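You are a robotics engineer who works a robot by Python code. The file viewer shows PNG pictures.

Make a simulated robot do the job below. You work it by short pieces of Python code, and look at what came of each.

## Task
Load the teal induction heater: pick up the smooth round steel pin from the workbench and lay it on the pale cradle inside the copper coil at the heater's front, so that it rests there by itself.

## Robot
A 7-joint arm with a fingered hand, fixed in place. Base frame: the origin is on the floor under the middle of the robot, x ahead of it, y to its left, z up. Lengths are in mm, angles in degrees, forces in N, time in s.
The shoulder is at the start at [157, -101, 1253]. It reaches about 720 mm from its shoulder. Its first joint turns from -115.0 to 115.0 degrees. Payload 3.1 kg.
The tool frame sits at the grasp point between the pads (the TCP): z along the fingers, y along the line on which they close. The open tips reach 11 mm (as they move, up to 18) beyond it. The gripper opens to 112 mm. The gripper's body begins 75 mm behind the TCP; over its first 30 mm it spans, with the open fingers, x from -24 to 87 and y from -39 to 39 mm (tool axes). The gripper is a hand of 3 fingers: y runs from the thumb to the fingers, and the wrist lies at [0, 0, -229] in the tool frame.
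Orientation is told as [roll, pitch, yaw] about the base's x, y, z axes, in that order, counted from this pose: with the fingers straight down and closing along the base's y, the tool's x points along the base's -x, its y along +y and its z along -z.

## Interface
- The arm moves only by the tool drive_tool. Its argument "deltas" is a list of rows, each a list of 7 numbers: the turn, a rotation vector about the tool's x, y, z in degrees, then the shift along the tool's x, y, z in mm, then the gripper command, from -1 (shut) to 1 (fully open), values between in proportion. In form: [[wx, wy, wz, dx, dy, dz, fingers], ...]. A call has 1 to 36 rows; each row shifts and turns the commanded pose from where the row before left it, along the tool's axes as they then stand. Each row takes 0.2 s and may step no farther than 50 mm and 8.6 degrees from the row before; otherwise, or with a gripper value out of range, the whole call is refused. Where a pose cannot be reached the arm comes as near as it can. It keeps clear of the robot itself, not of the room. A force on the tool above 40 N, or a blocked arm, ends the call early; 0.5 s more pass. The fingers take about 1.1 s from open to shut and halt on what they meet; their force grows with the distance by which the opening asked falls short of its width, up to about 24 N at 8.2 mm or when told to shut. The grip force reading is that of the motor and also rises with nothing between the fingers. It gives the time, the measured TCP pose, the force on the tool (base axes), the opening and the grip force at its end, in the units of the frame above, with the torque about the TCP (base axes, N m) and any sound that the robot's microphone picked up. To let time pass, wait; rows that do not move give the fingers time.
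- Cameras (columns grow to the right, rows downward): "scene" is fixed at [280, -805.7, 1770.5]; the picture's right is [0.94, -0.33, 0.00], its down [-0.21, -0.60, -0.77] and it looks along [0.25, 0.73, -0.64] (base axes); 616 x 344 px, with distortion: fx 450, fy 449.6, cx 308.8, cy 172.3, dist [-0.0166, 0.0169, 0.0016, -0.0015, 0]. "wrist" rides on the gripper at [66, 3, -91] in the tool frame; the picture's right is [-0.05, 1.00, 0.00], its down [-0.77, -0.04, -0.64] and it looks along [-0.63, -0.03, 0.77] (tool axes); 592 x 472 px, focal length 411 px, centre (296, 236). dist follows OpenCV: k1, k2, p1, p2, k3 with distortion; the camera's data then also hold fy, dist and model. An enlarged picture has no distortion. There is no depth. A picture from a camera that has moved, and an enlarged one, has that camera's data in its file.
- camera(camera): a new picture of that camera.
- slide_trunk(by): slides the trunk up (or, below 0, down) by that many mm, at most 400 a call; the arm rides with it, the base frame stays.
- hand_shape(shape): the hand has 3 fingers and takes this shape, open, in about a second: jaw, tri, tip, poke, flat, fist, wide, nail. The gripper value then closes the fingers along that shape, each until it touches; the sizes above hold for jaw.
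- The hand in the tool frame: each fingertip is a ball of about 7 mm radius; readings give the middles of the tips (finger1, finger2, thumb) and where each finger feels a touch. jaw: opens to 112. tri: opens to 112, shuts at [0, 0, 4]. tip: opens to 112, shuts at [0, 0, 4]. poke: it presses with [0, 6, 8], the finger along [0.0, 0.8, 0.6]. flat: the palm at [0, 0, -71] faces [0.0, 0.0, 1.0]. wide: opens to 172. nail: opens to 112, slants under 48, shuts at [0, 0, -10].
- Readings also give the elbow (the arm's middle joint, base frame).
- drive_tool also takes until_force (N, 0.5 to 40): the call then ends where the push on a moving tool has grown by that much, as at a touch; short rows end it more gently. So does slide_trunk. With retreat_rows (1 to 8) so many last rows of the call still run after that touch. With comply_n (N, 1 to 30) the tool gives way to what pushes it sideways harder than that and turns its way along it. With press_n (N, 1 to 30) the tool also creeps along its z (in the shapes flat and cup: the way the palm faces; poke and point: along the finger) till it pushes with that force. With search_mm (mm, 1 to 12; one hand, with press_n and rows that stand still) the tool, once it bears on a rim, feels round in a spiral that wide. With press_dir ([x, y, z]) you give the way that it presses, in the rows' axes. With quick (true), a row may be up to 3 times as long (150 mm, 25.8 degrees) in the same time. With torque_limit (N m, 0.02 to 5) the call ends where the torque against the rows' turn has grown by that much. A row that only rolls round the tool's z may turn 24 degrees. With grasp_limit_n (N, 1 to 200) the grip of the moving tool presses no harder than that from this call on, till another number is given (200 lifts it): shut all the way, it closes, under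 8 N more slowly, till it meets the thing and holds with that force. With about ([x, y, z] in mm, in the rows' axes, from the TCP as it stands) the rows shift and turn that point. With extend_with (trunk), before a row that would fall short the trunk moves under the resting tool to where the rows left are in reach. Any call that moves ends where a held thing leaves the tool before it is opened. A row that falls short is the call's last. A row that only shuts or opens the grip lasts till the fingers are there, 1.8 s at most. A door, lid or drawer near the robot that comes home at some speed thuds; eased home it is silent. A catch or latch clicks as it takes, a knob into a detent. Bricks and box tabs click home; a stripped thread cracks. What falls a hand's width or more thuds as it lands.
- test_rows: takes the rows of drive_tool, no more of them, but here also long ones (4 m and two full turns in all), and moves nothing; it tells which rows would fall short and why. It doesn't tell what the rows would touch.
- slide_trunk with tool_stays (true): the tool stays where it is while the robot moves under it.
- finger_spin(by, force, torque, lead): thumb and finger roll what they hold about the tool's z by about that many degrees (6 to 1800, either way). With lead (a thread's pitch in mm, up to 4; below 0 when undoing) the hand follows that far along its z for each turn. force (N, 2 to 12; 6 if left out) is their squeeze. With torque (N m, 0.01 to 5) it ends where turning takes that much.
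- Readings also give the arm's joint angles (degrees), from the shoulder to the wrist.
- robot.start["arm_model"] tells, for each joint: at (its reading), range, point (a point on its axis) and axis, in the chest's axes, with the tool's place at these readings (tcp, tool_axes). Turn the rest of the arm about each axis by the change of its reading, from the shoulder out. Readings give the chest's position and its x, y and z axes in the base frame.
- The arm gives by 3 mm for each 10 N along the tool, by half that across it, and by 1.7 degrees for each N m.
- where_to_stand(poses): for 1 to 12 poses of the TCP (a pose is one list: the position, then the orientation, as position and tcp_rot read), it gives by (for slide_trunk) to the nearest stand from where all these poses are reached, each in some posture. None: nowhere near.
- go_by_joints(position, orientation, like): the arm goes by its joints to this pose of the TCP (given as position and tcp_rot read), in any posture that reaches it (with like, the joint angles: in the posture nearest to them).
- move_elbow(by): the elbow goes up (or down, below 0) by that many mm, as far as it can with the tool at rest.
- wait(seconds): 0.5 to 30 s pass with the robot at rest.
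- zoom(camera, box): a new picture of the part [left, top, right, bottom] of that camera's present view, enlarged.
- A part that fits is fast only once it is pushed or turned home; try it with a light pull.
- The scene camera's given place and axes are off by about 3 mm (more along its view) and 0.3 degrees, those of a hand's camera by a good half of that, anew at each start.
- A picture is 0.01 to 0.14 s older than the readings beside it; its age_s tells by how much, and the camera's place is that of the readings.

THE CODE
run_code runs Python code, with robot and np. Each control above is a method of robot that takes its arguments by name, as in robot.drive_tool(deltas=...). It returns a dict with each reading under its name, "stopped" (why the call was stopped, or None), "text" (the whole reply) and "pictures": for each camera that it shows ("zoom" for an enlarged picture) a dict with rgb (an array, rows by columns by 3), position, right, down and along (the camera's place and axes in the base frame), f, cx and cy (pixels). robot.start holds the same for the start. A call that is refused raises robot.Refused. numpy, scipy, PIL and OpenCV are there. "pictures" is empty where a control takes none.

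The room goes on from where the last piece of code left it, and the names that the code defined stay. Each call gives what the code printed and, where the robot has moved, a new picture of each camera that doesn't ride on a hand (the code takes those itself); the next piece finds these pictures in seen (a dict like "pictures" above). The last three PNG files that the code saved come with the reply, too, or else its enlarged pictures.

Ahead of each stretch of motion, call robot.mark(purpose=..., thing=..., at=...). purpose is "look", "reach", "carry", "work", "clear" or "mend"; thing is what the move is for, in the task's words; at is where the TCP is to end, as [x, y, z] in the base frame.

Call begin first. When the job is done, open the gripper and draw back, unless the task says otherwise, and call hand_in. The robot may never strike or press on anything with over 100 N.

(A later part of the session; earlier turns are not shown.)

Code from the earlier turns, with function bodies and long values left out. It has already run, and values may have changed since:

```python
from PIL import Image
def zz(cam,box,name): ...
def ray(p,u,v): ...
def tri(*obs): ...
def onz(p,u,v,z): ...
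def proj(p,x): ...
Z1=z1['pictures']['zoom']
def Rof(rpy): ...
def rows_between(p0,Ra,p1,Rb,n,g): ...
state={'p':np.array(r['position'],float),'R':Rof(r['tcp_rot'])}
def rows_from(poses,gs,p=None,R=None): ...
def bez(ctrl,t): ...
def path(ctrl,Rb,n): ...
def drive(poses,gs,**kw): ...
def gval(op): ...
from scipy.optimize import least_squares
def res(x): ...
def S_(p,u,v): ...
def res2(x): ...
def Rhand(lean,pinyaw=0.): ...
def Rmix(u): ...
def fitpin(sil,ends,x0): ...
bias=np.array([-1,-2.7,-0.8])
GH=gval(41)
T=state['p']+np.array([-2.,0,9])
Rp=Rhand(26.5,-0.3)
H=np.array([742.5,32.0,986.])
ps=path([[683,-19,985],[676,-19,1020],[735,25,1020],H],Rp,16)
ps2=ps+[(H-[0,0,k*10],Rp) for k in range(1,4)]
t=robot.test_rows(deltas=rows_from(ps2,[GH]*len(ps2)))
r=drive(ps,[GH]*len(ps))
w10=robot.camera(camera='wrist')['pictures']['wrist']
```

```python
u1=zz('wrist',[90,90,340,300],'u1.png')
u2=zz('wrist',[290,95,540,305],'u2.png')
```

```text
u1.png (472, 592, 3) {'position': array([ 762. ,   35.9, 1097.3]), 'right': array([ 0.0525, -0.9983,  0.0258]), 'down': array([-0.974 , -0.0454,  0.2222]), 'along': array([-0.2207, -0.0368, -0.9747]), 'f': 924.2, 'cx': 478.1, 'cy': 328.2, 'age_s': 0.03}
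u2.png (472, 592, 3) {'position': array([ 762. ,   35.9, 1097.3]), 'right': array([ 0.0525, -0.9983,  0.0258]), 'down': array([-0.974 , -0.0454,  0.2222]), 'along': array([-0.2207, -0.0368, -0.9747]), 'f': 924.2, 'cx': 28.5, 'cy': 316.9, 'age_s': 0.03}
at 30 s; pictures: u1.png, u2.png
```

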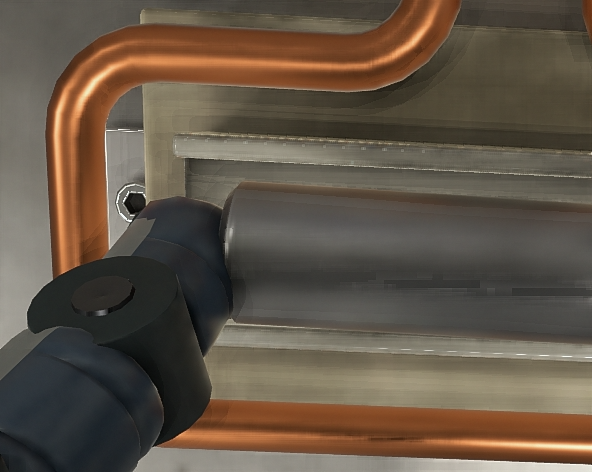

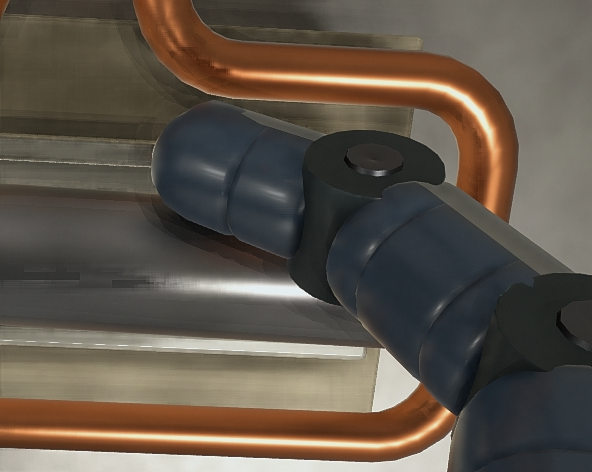

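```python
zr=954.5;zc=960.
print('far rail',onz(u1,175,134,zr),onz(u1,175,157,zr),onz(u1,590,151,zr),onz(u1,590,176,zr))
print('near rail',onz(u1,240,329,zr),onz(u1,240,347,zr),onz(u2,362,347,zr),onz(u2,362,360,zr),onz(u2,10,345,zr))
print('coil +y end',onz(u1,48,180,zc),onz(u1,107,180,zc))
print('coil -y end',onz(u2,459,170,zc),onz(u2,517,170,zc))
print('coil far',onz(u1,230,30,zc),onz(u1,230,86,zc),onz(u2,330,47,zc),onz(u2,330,103,zc))
print('coil near',onz(u1,300,402,zc),onz(u1,300,453,zc),onz(u2,300,410,zc),onz(u2,300,460,zc))
def rs(x):
    c=x[:3];a=np.array([-np.sin(x[3]),np.cos(x[3]),x[4]]);a/=np.linalg.norm(a);o_=[x[4]*5]
    for p,u,v in [(u1,245,182),(u1,590,201),(u1,240,321),(u1,590,343),(u2,0,184),(u2,140,193),(u2,0,326),(u2,375,348)]:
        o,d=ray(p,u,v);n=np.cross(d,a);n/=np.linalg.norm(n);o_.append(abs((c-o)@n)-9)
    o,d=ray(u1,236,251);o_+=list(np.cross(c+a*40.2-o,d))
    return np.array(o_)
f=least_squares(rs,[741,25,981,0,0]);print('pin (camera terms)',f.x[:3],np.degrees(f.x[3:]),rs(f.x).round(2))
print('bias base',state['R']@bias)
for ft in r['fingertips']: print((state['p']+state['R']@np.array(ft)).round(1))
```

```text
far rail [757.4  77.5 954.5] [754.   77.6 954.5] [758.1  14.9 954.5] [754.4  14.6 954.5]
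near rail [727.8  68.  954.5] [724.9  68.  954.5] [727.2 -23.5 954.5] [725.  -23.8 954.5] [724.9  33.2 954.5]
coil +y end [750.1  94.3 960. ] [750.5  85.9 960. ]
coil -y end [756.3 -32.1 960. ] [756.7 -40.9 960. ]
coil far [772.4  67.9 960. ] [764.7  68.  960. ] [772.8 -10.6 960. ] [764.9 -11.6 960. ]
coil near [718.   57.6 960. ] [709.6  57.5 960. ] [717.9 -12.7 960. ] [709.6 -13.7 960. ]
pin (camera terms) [743.33475662  22.81676985 979.95831825] [-0.62515001 -1.74425013] [-0.15 -0.1   0.3  -0.14 -0.14 -0.12 -0.12  0.26  0.05 -0.   -0.07 -0.02]
bias base [-1.50193624  2.57940024  0.14450592]
[755.9  14.4 990.2]
[742.2 -18.7 981.4]
[741.7  69.6 982.4]
at 30 s; pictures: none, as the robot has not moved
```

```python
p0=state['p'].copy();Q=state['R']
dz=np.cumsum([2.5,4,4.5,4,2.5,1.8,1.2,1,1,1,1,1,1,1,1])
dx=[-1.2,-2.5,-3.0]+[-3.0]*12
ps=[(p0+np.array([a,0,-b]),Q) for a,b in zip(dx,dz)]
robot.mark(purpose='carry',thing='steel pin onto the cradle',at=[float(x) for x in p0+[-3,0,-23]])
r=drive(ps,[GH]*len(ps),until_force=2.0)
w11=robot.camera(camera='wrist')['pictures']['wrist']
Image.fromarray(w11['rgb']).save('w11.png');print({a:b for a,b in w11.items() if a!='rgb'})
u3=zz('wrist',[50,70,330,300],'u3.png')
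s10=zz('scene',[340,160,400,210],'s10.png')
```

```text
time: 31.9
position: [740.9, 31.8, 967.6]
tcp_rot: [2.9, 26.6, -173.4]
ft_force: [-1.1, -0.1, -0.9]
moment: [0.05, 0.02, 0.03]
opening: 58.2
grip_force: 18.1
shape: tip
fingertips: [[10.2, 18.7, 2.1], [-9.4, 49.9, 3.8], [-0.1, -37.9, 2.8]]
touch: [-, [-9.0, 45.5, 4.0], [-0.6, -33.8, 2.8]]
joint angles: [-9.7, 8.8, 78.3, 50.0, -0.6, 24.8, 85.5]
elbow: [435.1, 27.7, 1285.1]
joints allow a turn about the tool's z of: [90.0, -270.0]
trunk travel left (down, up): [-850.0, 140.0]
chest position: [2.6, 1.6, 1272.8]
chest axes: [[1.0, 0.0, -0.0023], [0.0, 1.0, -0.0012], [0.0023, 0.0012, 1.0]]
stopped in row 9: the force on the tool changed by as much as was asked; the commanded pose now lies on the row's line, as far along as the tool got
{'position': array([ 758.6,   35.5, 1078.1]), 'right': array([ 0.0504, -0.9985,  0.0228]), 'down': array([-0.9742, -0.0441,  0.2214]), 'along': array([-0.22  , -0.0334, -0.9749]), 'f': 411.2, 'cx': 296.0, 'cy': 236.0, 'age_s': 0.05}
u3.png (472, 592, 3) {'position': array([ 758.6,   35.5, 1078.1]), 'right': array([ 0.0504, -0.9985,  0.0228]), 'down': array([-0.9742, -0.0441,  0.2214]), 'along': array([-0.22  , -0.0334, -0.9749]), 'f': 843.8, 'cx': 513.5, 'cy': 340.7, 'age_s': 0.05}
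s10.png (346, 616, 3) {'position': array([ 280. , -805.7, 1770.5]), 'right': array([ 0.9444, -0.3287,  0.    ]), 'down': array([-0.2096, -0.6023, -0.7703]), 'along': array([ 0.2532,  0.7275, -0.6377]), 'f': 3114.7, 'cx': -116.4, 'cy': 85.2, 'age_s': 0.069}
at 32 s; pictures: scene, w11.png, u3.png, s10.png
```

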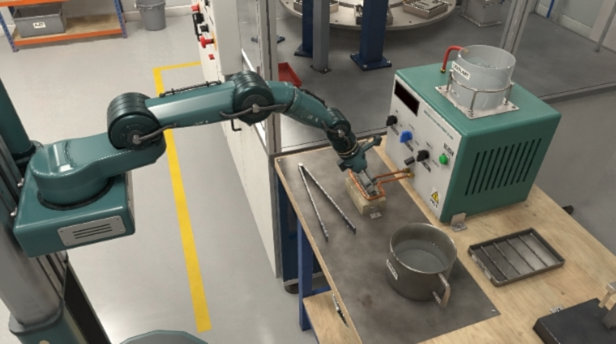

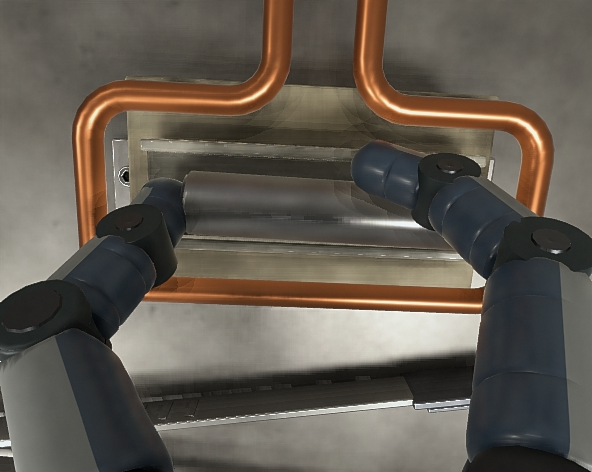

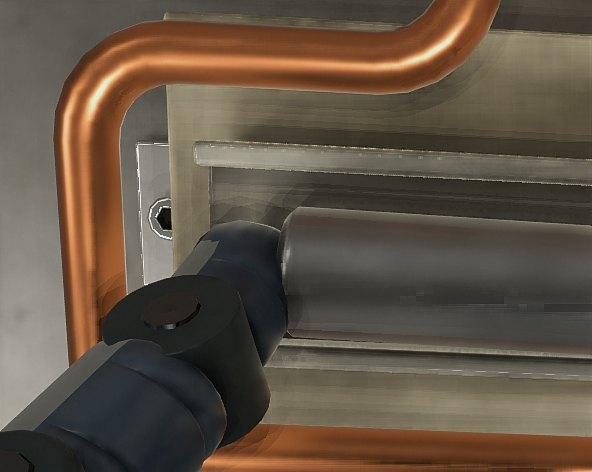

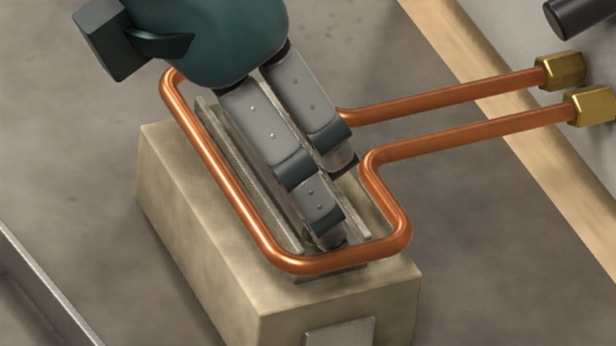

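```python
r=robot.wait(seconds=0.6);print(r['text'])
u4=zz('wrist',[300,80,580,320],'u4.png')
s11=zz('scene',[355,175,390,203],'s11.png')
```

```text
time: 32.5
position: [740.9, 32.0, 967.6]
tcp_rot: [2.9, 26.6, -173.4]
ft_force: [-1.2, 0.2, 0.1]
mean force: [-0.01, -0.57, 0.06]
moment: [0.01, 0.0, -0.01]
opening: 58.2
grip_force: 18.1
shape: tip
fingertips: [[10.2, 18.7, 2.1], [-9.4, 49.9, 3.8], [-0.1, -37.9, 2.8]]
touch: [-, [-9.1, 46.3, 4.0], [-1.1, -33.4, 3.4]]
joint angles: [-9.7, 8.8, 78.3, 50.0, -0.6, 24.8, 85.5]
elbow: [435.5, 25.6, 1284.7]
trunk travel left (down, up): [-850.0, 140.0]
chest position: [2.6, 1.5, 1272.8]
chest axes: [[1.0, 0.0, -0.0024], [0.0, 1.0, -0.0012], [0.0024, 0.0012, 1.0]]
u4.png (472, 592, 3) {'position': array([ 758.6,   35.8, 1078.2]), 'right': array([ 0.0506, -0.9985,  0.0228]), 'down': array([-0.9742, -0.0443,  0.2212]), 'along': array([-0.2199, -0.0335, -0.975 ]), 'f': 808.7, 'cx': 12.8, 'cy': 306.8, 'age_s': 0.048}
s11.png (346, 616, 3) {'position': array([ 280. , -805.7, 1770.5]), 'right': array([ 0.9444, -0.3287,  0.    ]), 'down': array([-0.2096, -0.6023, -0.7703]), 'along': array([ 0.2532,  0.7275, -0.6377]), 'f': 5554.3, 'cx': -479.3, 'cy': -33.1, 'age_s': 0.067}
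at 32 s; pictures: scene, u4.png, s11.png
```

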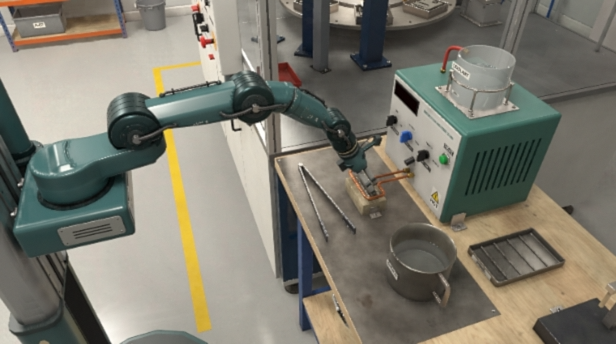

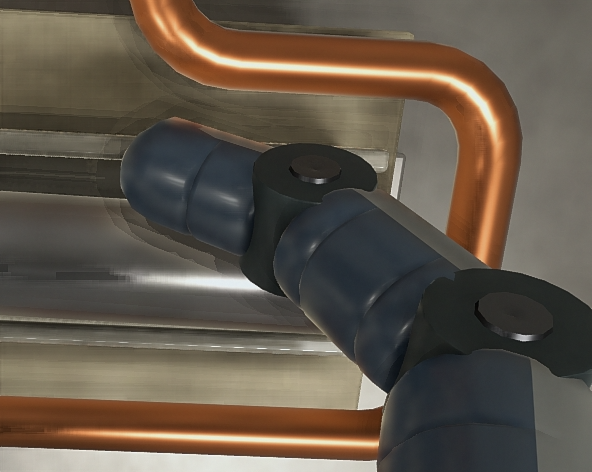

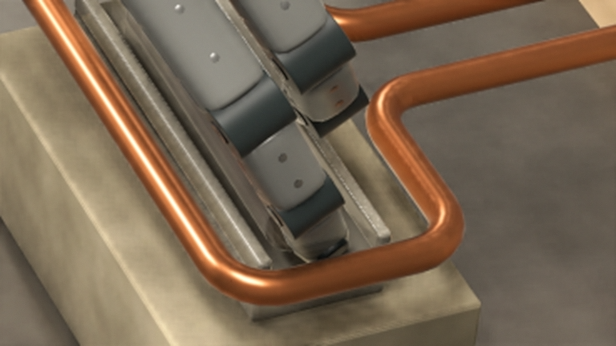

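```python
for zr,zc in [(954.5,960),(956.5,962)]:
    print('far rail',onz(u3,195,142,zr),onz(u3,195,165,zr),onz(u4,388,170,zr))
    print('near rail',onz(u3,300,350,zr),onz(u3,300,366,zr),onz(u4,300,341,zr))
    print('coil +y end',onz(u3,57,200,zc),onz(u3,121,200,zc),' -y end',onz(u4,455,170,zc),onz(u4,520,170,zc))
    print('coil far inner',onz(u4,330,96,zc),'near inner',onz(u4,300,405,zc))
def rs(x):
    c=x[:3];a=np.array([-np.sin(x[3]),np.cos(x[3]),x[4]]);a/=np.linalg.norm(a);o_=[x[4]*5]
    for p,u,v in [(u3,302,207),(u3,590,225),(u3,298,336),(u3,590,356),(u4,0,191),(u4,115,198),(u4,0,315),(u4,320,333)]:
        o,d=ray(p,u,v);n=np.cross(d,a);n/=np.linalg.norm(n);o_.append(abs((c-o)@n)-9)
    o,d=ray(u3,293,271);o_+=list(np.cross(c+a*40.2-o,d))
    return np.array(o_)
f=least_squares(rs,[741,25,961,0,0]);print('pin (camera terms)',f.x[:3],np.degrees(f.x[3:]))
for ft in ([10,50,4],[-10,50,4],[0,-51,3.5]): print((state['p']+state['R']@(np.array(ft)-bias)).round(1))
```

```text
far rail [757.5  77.7 954.5] [754.3  77.8 954.5] [754.7 -24.6 954.5]
near rail [727.8  63.1 954.5] [725.4  63.2 954.5] [727.2 -14.6 954.5]
coil +y end [748.8  94.8 960. ] [749.2  86.1 960. ]  -y end [755.4 -31.8 960. ] [755.8 -41.4 960. ]
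coil far inner [764.8 -12.  960. ] near inner [718.3 -13.7 960. ]
far rail [757.5  77.1 956.5] [754.3  77.2 956.5] [754.8 -23.6 956.5]
near rail [728.3  62.7 956.5] [725.9  62.7 956.5] [727.7 -13.8 956.5]
coil +y end [749.   93.8 962. ] [749.4  85.3 962. ]  -y end [755.4 -30.7 962. ] [755.9 -40.1 962. ]
coil far inner [764.7 -11.1 962. ] near inner [719.  -12.8 962. ]
pin (camera terms) [740.00259698  22.40732486 961.22485656] [-0.87196098 -0.34839687]
[757.7 -19.5 970.6]
[739.9 -21.5 961.7]
[739.3  80.  962. ]
at 32 s; pictures: none, as the robot has not moved
```

```python
state['p']=np.array(r['position'],float);state['R']=Rof(r['tcp_rot'])
p0=state['p'].copy();Q=state['R']
robot.mark(purpose='clear',thing='steel pin on the cradle',at=[float(x) for x in p0+[0,-2,0]])
ps=[(p0+np.array([0,b,0]),Q) for b in (0,0,-0.6,-1.4,-2,-2)]
r=drive(ps,[gval(x) for x in (60,70,78,84,84,84)])
w12=robot.camera(camera='wrist')['pictures']['wrist']
Image.fromarray(w12['rgb']).save('w12.png')
u5=zz('wrist',[50,90,290,290],'u5.png')
u6=zz('wrist',[340,90,580,290],'u6.png')
```

```text
time: 35.2
position: [739.0, 31.0, 967.9]
tcp_rot: [2.9, 26.6, -173.4]
ft_force: [-0.4, 3.0, 0.3]
moment: [-0.03, 0.0, -0.03]
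opening: 79.5
grip_force: 2.4
shape: tip
fingertips: [[10.4, 34.2, 5.2], [-10.5, 51.0, 7.0], [-0.2, -38.5, 3.8]]
touch: [-, [-10.3, 50.4, 5.1], [-0.7, -33.9, 4.9]]
joint angles: [-9.5, 8.7, 78.3, 50.1, -0.3, 24.7, 85.1]
elbow: [435.1, 23.8, 1287.6]
joints allow a turn about the tool's z of: [90.0, -270.0]
trunk travel left (down, up): [-850.0, 140.0]
chest position: [2.9, 1.7, 1272.5]
chest axes: [[1.0, -0.0001, -0.0023], [0.0001, 1.0, -0.0018], [0.0023, 0.0018, 1.0]]
u5.png (472, 592, 3) {'position': array([ 756.9,   34.8, 1077.5]), 'right': array([ 0.0515, -0.9984,  0.0251]), 'down': array([-0.9742, -0.0447,  0.2211]), 'along': array([-0.2195, -0.0359, -0.975 ]), 'f': 970.4, 'cx': 593.4, 'cy': 344.6, 'age_s': 0.04}
u6.png (472, 592, 3) {'position': array([ 756.9,   34.8, 1077.5]), 'right': array([ 0.0515, -0.9984,  0.0251]), 'down': array([-0.9742, -0.0447,  0.2211]), 'along': array([-0.2195, -0.0359, -0.975 ]), 'f': 970.4, 'cx': -91.0, 'cy': 344.6, 'age_s': 0.04}
at 35 s; pictures: scene, w12.png, u5.png, u6.png
```

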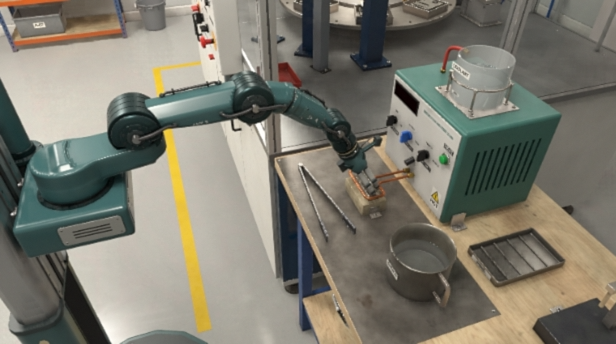

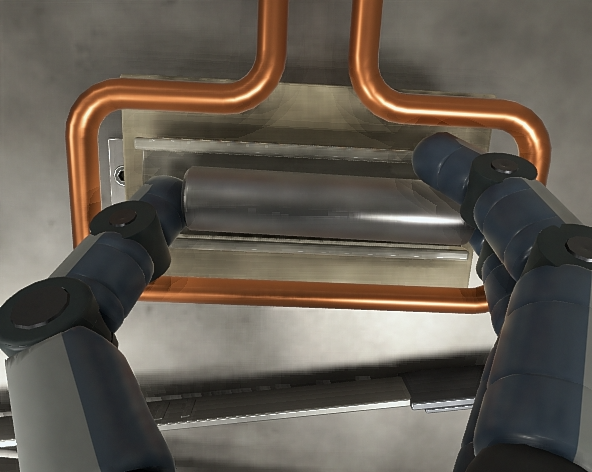

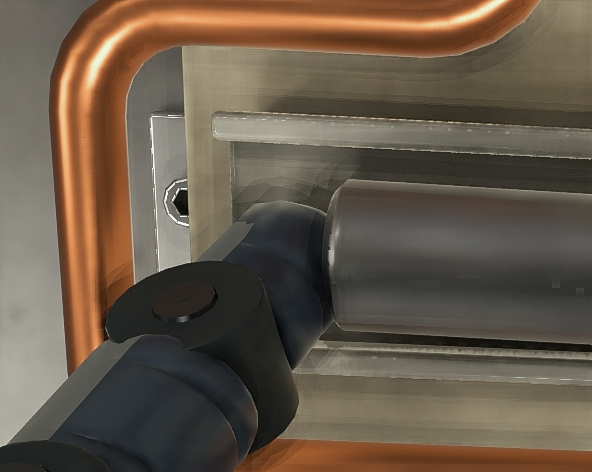

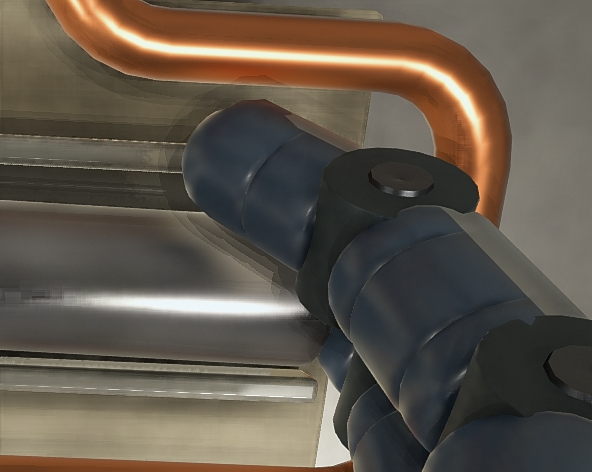

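```python
p0=state['p'].copy();Q=state['R']
robot.mark(purpose='clear',thing='steel pin on the cradle',at=[float(x) for x in p0+[0,2,0]])
ps=[(p0+np.array([0,b,0]),Q) for b in (1.2,2,2,2)]
r=drive(ps,[gval(x) for x in (91,91,91,91)])
w13=robot.camera(camera='wrist')['pictures']['wrist']
Image.fromarray(w13['rgb']).save('w13.png')
u6=zz('wrist',[340,90,580,290],'u6.png')
s11=zz('scene',[345,165,395,205],'s11.png')
```

```text
time: 36.5
position: [740.9, 32.5, 967.0]
tcp_rot: [3.0, 26.5, -173.3]
ft_force: [-1.1, 1.2, -0.1]
mean force: [-0.25, 0.8, 0.41]
moment: [0.01, 0.04, 0.0]
opening: 85.6
grip_force: 0.1
shape: tip
fingertips: [[9.4, 40.5, 6.7], [-9.7, 52.6, 7.5], [-1.1, -44.2, 5.5]]
touch: [-, [-8.9, 56.2, 4.9], -]
joint angles: [-9.8, 8.9, 78.2, 50.4, -0.7, 24.5, 85.5]
elbow: [435.7, 25.3, 1287.5]
joints allow a turn about the tool's z of: [90.0, -270.0]
trunk travel left (down, up): [-850.0, 140.0]
chest position: [3.0, 1.4, 1272.5]
chest axes: [[1.0, 0.0, -0.0024], [0.0, 1.0, -0.0016], [0.0024, 0.0016, 1.0]]
u6.png (472, 592, 3) {'position': array([ 758. ,   35.5, 1078.9]), 'right': array([ 0.0526, -0.9983,  0.0246]), 'down': array([-0.9745, -0.0459,  0.2198]), 'along': array([-0.2183, -0.0356, -0.9753]), 'f': 970.4, 'cx': -91.0, 'cy': 344.6, 'age_s': 0.036}
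s11.png (346, 616, 3) {'position': array([ 280. , -805.7, 1770.5]), 'right': array([ 0.9444, -0.3287,  0.    ]), 'down': array([-0.2096, -0.6023, -0.7703]), 'along': array([ 0.2532,  0.7275, -0.6377]), 'f': 3898.2, 'cx': -222.8, 'cy': 63.2, 'age_s': 0.122}
at 36 s; pictures: scene, w13.png, u6.png, s11.png
```

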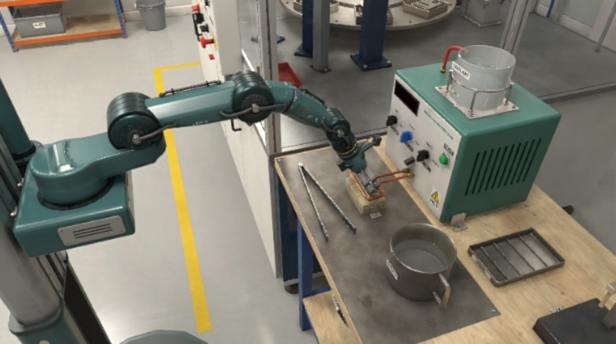

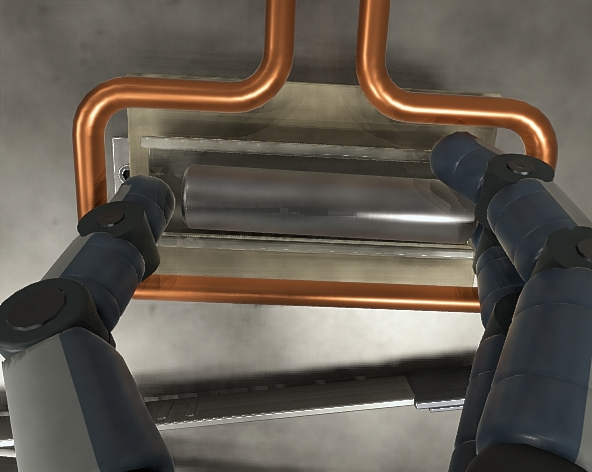

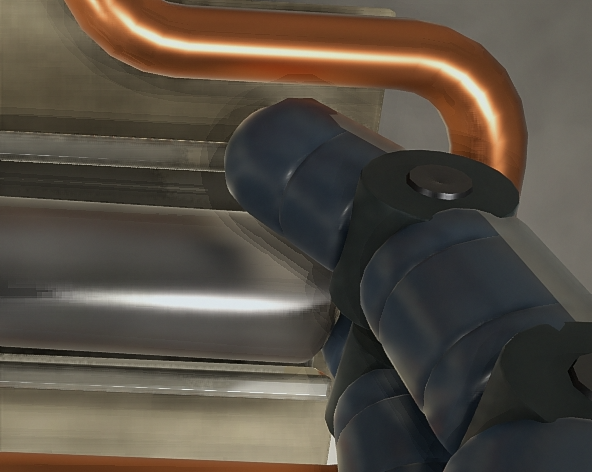

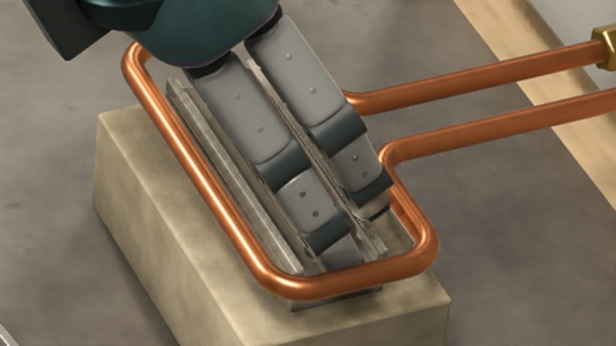

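```python
p0=state['p'].copy();Q=state['R']
E=np.array([692,32,1062.])
robot.mark(purpose='clear',thing='steel pin on the cradle',at=[float(x) for x in E])
ps=path([p0+[-3,0,45],p0+[-22,0,72],E],Q,12)
gs=[gval(91) if p_[2]-p0[2]<28 else gval(min(112,91+(p_[2]-p0[2]-20)*0.45)) for p_,_ in ps]
r=drive(ps,gs)
w14=robot.camera(camera='wrist')['pictures']['wrist']
Image.fromarray(w14['rgb']).save('w14.png')
v1=zz('wrist',[150,0,450,160],'v1.png')
s12=zz('scene',[340,160,400,210],'s12.png')
```

```text
time: 39.2
position: [691.2, 30.9, 1062.0]
tcp_rot: [3.0, 26.6, -173.3]
ft_force: [-0.2, 0.0, -0.1]
moment: [0.02, 0.0, -0.02]
opening: 112.1
grip_force: 0.1
shape: tip
fingertips: [[9.7, 63.2, 3.5], [-10.0, 62.9, 4.7], [-0.2, -63.9, 4.2]]
joint angles: [-14.1, 14.8, 49.5, 84.1, 1.3, 19.5, 82.2]
elbow: [395.0, 30.0, 1403.4]
joints allow a turn about the tool's z of: [100.0, -280.0]
trunk travel left (down, up): [-850.0, 140.0]
chest position: [2.7, 1.2, 1272.5]
chest axes: [[1.0, 0.0, -0.0021], [0.0, 1.0, -0.0014], [0.0021, 0.0014, 1.0]]
v1.png (472, 592, 3) {'position': array([ 707.3,   34.1, 1173.3]), 'right': array([ 0.0524, -0.9984,  0.0231]), 'down': array([-0.9747, -0.046 ,  0.2185]), 'along': array([-0.2172, -0.034 , -0.9755]), 'f': 811.4, 'cx': 288.1, 'cy': 465.7, 'age_s': 0.045}
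s12.png (346, 616, 3) {'position': array([ 280. , -805.7, 1770.5]), 'right': array([ 0.9444, -0.3287,  0.    ]), 'down': array([-0.2096, -0.6023, -0.7703]), 'along': array([ 0.2532,  0.7275, -0.6377]), 'f': 3114.7, 'cx': -116.4, 'cy': 85.2, 'age_s': 0.064}
at 39 s; pictures: scene, w14.png, v1.png, s12.png
```

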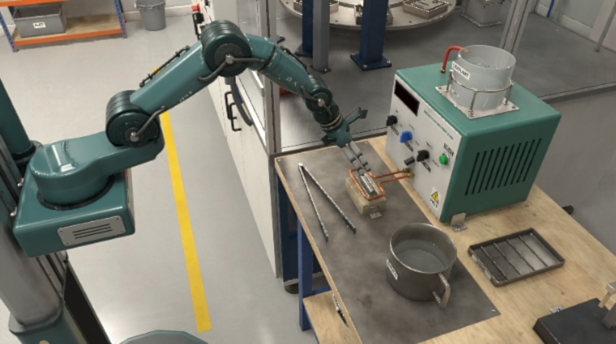

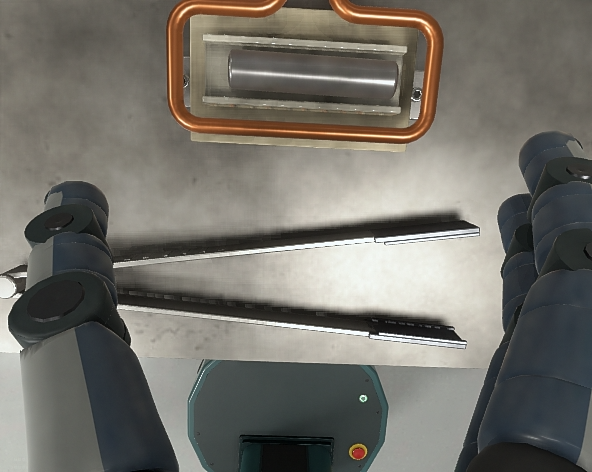

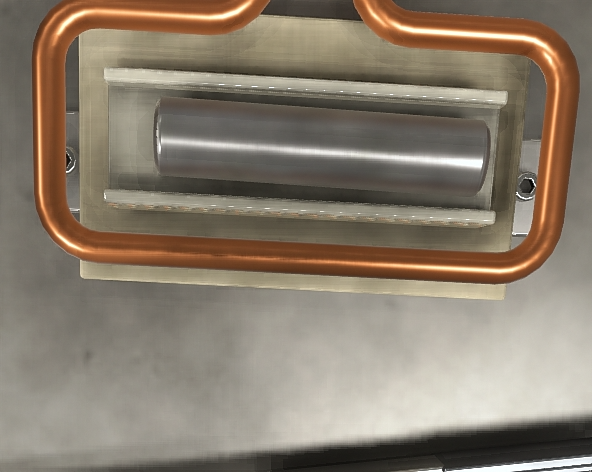

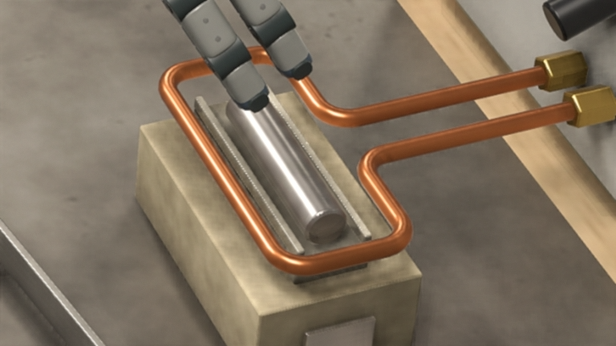

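```python
import time; time.sleep(2)
v2=zz('wrist',[150,0,450,160],'v2.png')
print('picture change',np.abs(v2['rgb'].astype(float)-v1['rgb']).mean())
print('pin ends',onz(v2,159,137,959),onz(v2,484,158,959),'cradle ends',onz(v2,105,135,955),onz(v2,501,158,955))
e1=robot.zoom(camera='scene',box=[270,120,470,330])['pictures']['zoom']
Image.fromarray(np.vstack([Z1['rgb'],e1['rgb']])).save('cmp.png')
```

```text
v2.png (472, 592, 3) {'position': array([ 707.3,   34.1, 1173.3]), 'right': array([ 0.0524, -0.9984,  0.0231]), 'down': array([-0.9747, -0.046 ,  0.2185]), 'along': array([-0.2172, -0.034 , -0.9755]), 'f': 811.4, 'cx': 288.1, 'cy': 465.7, 'age_s': 0.045}
picture change 11.20645088944877
pin ends [741.3  62.9 959. ] [740.9 -18.3 959. ] cradle ends [741.6  77.  955. ] [741.8 -23.7 955. ]
at 39 s; pictures: v2.png, cmp.png
```

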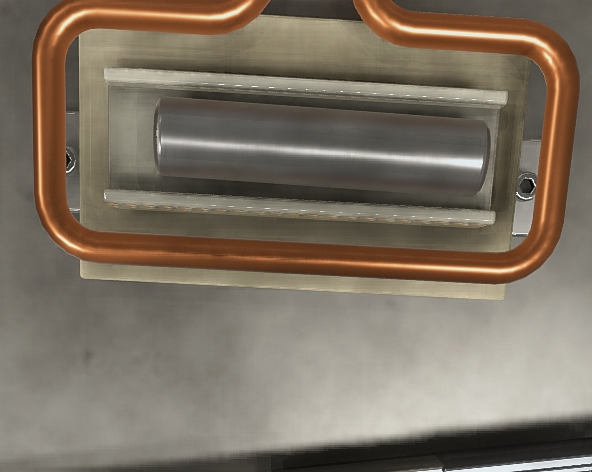

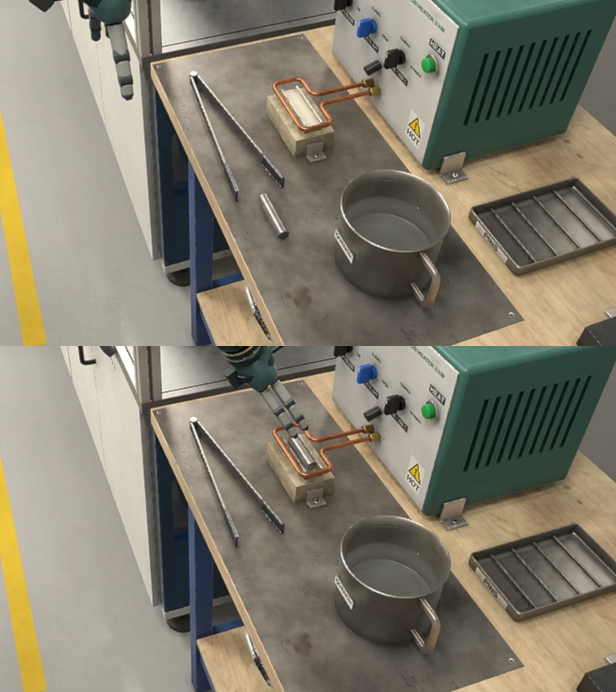

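Request:
hand_in()

```text
Handed in.
```

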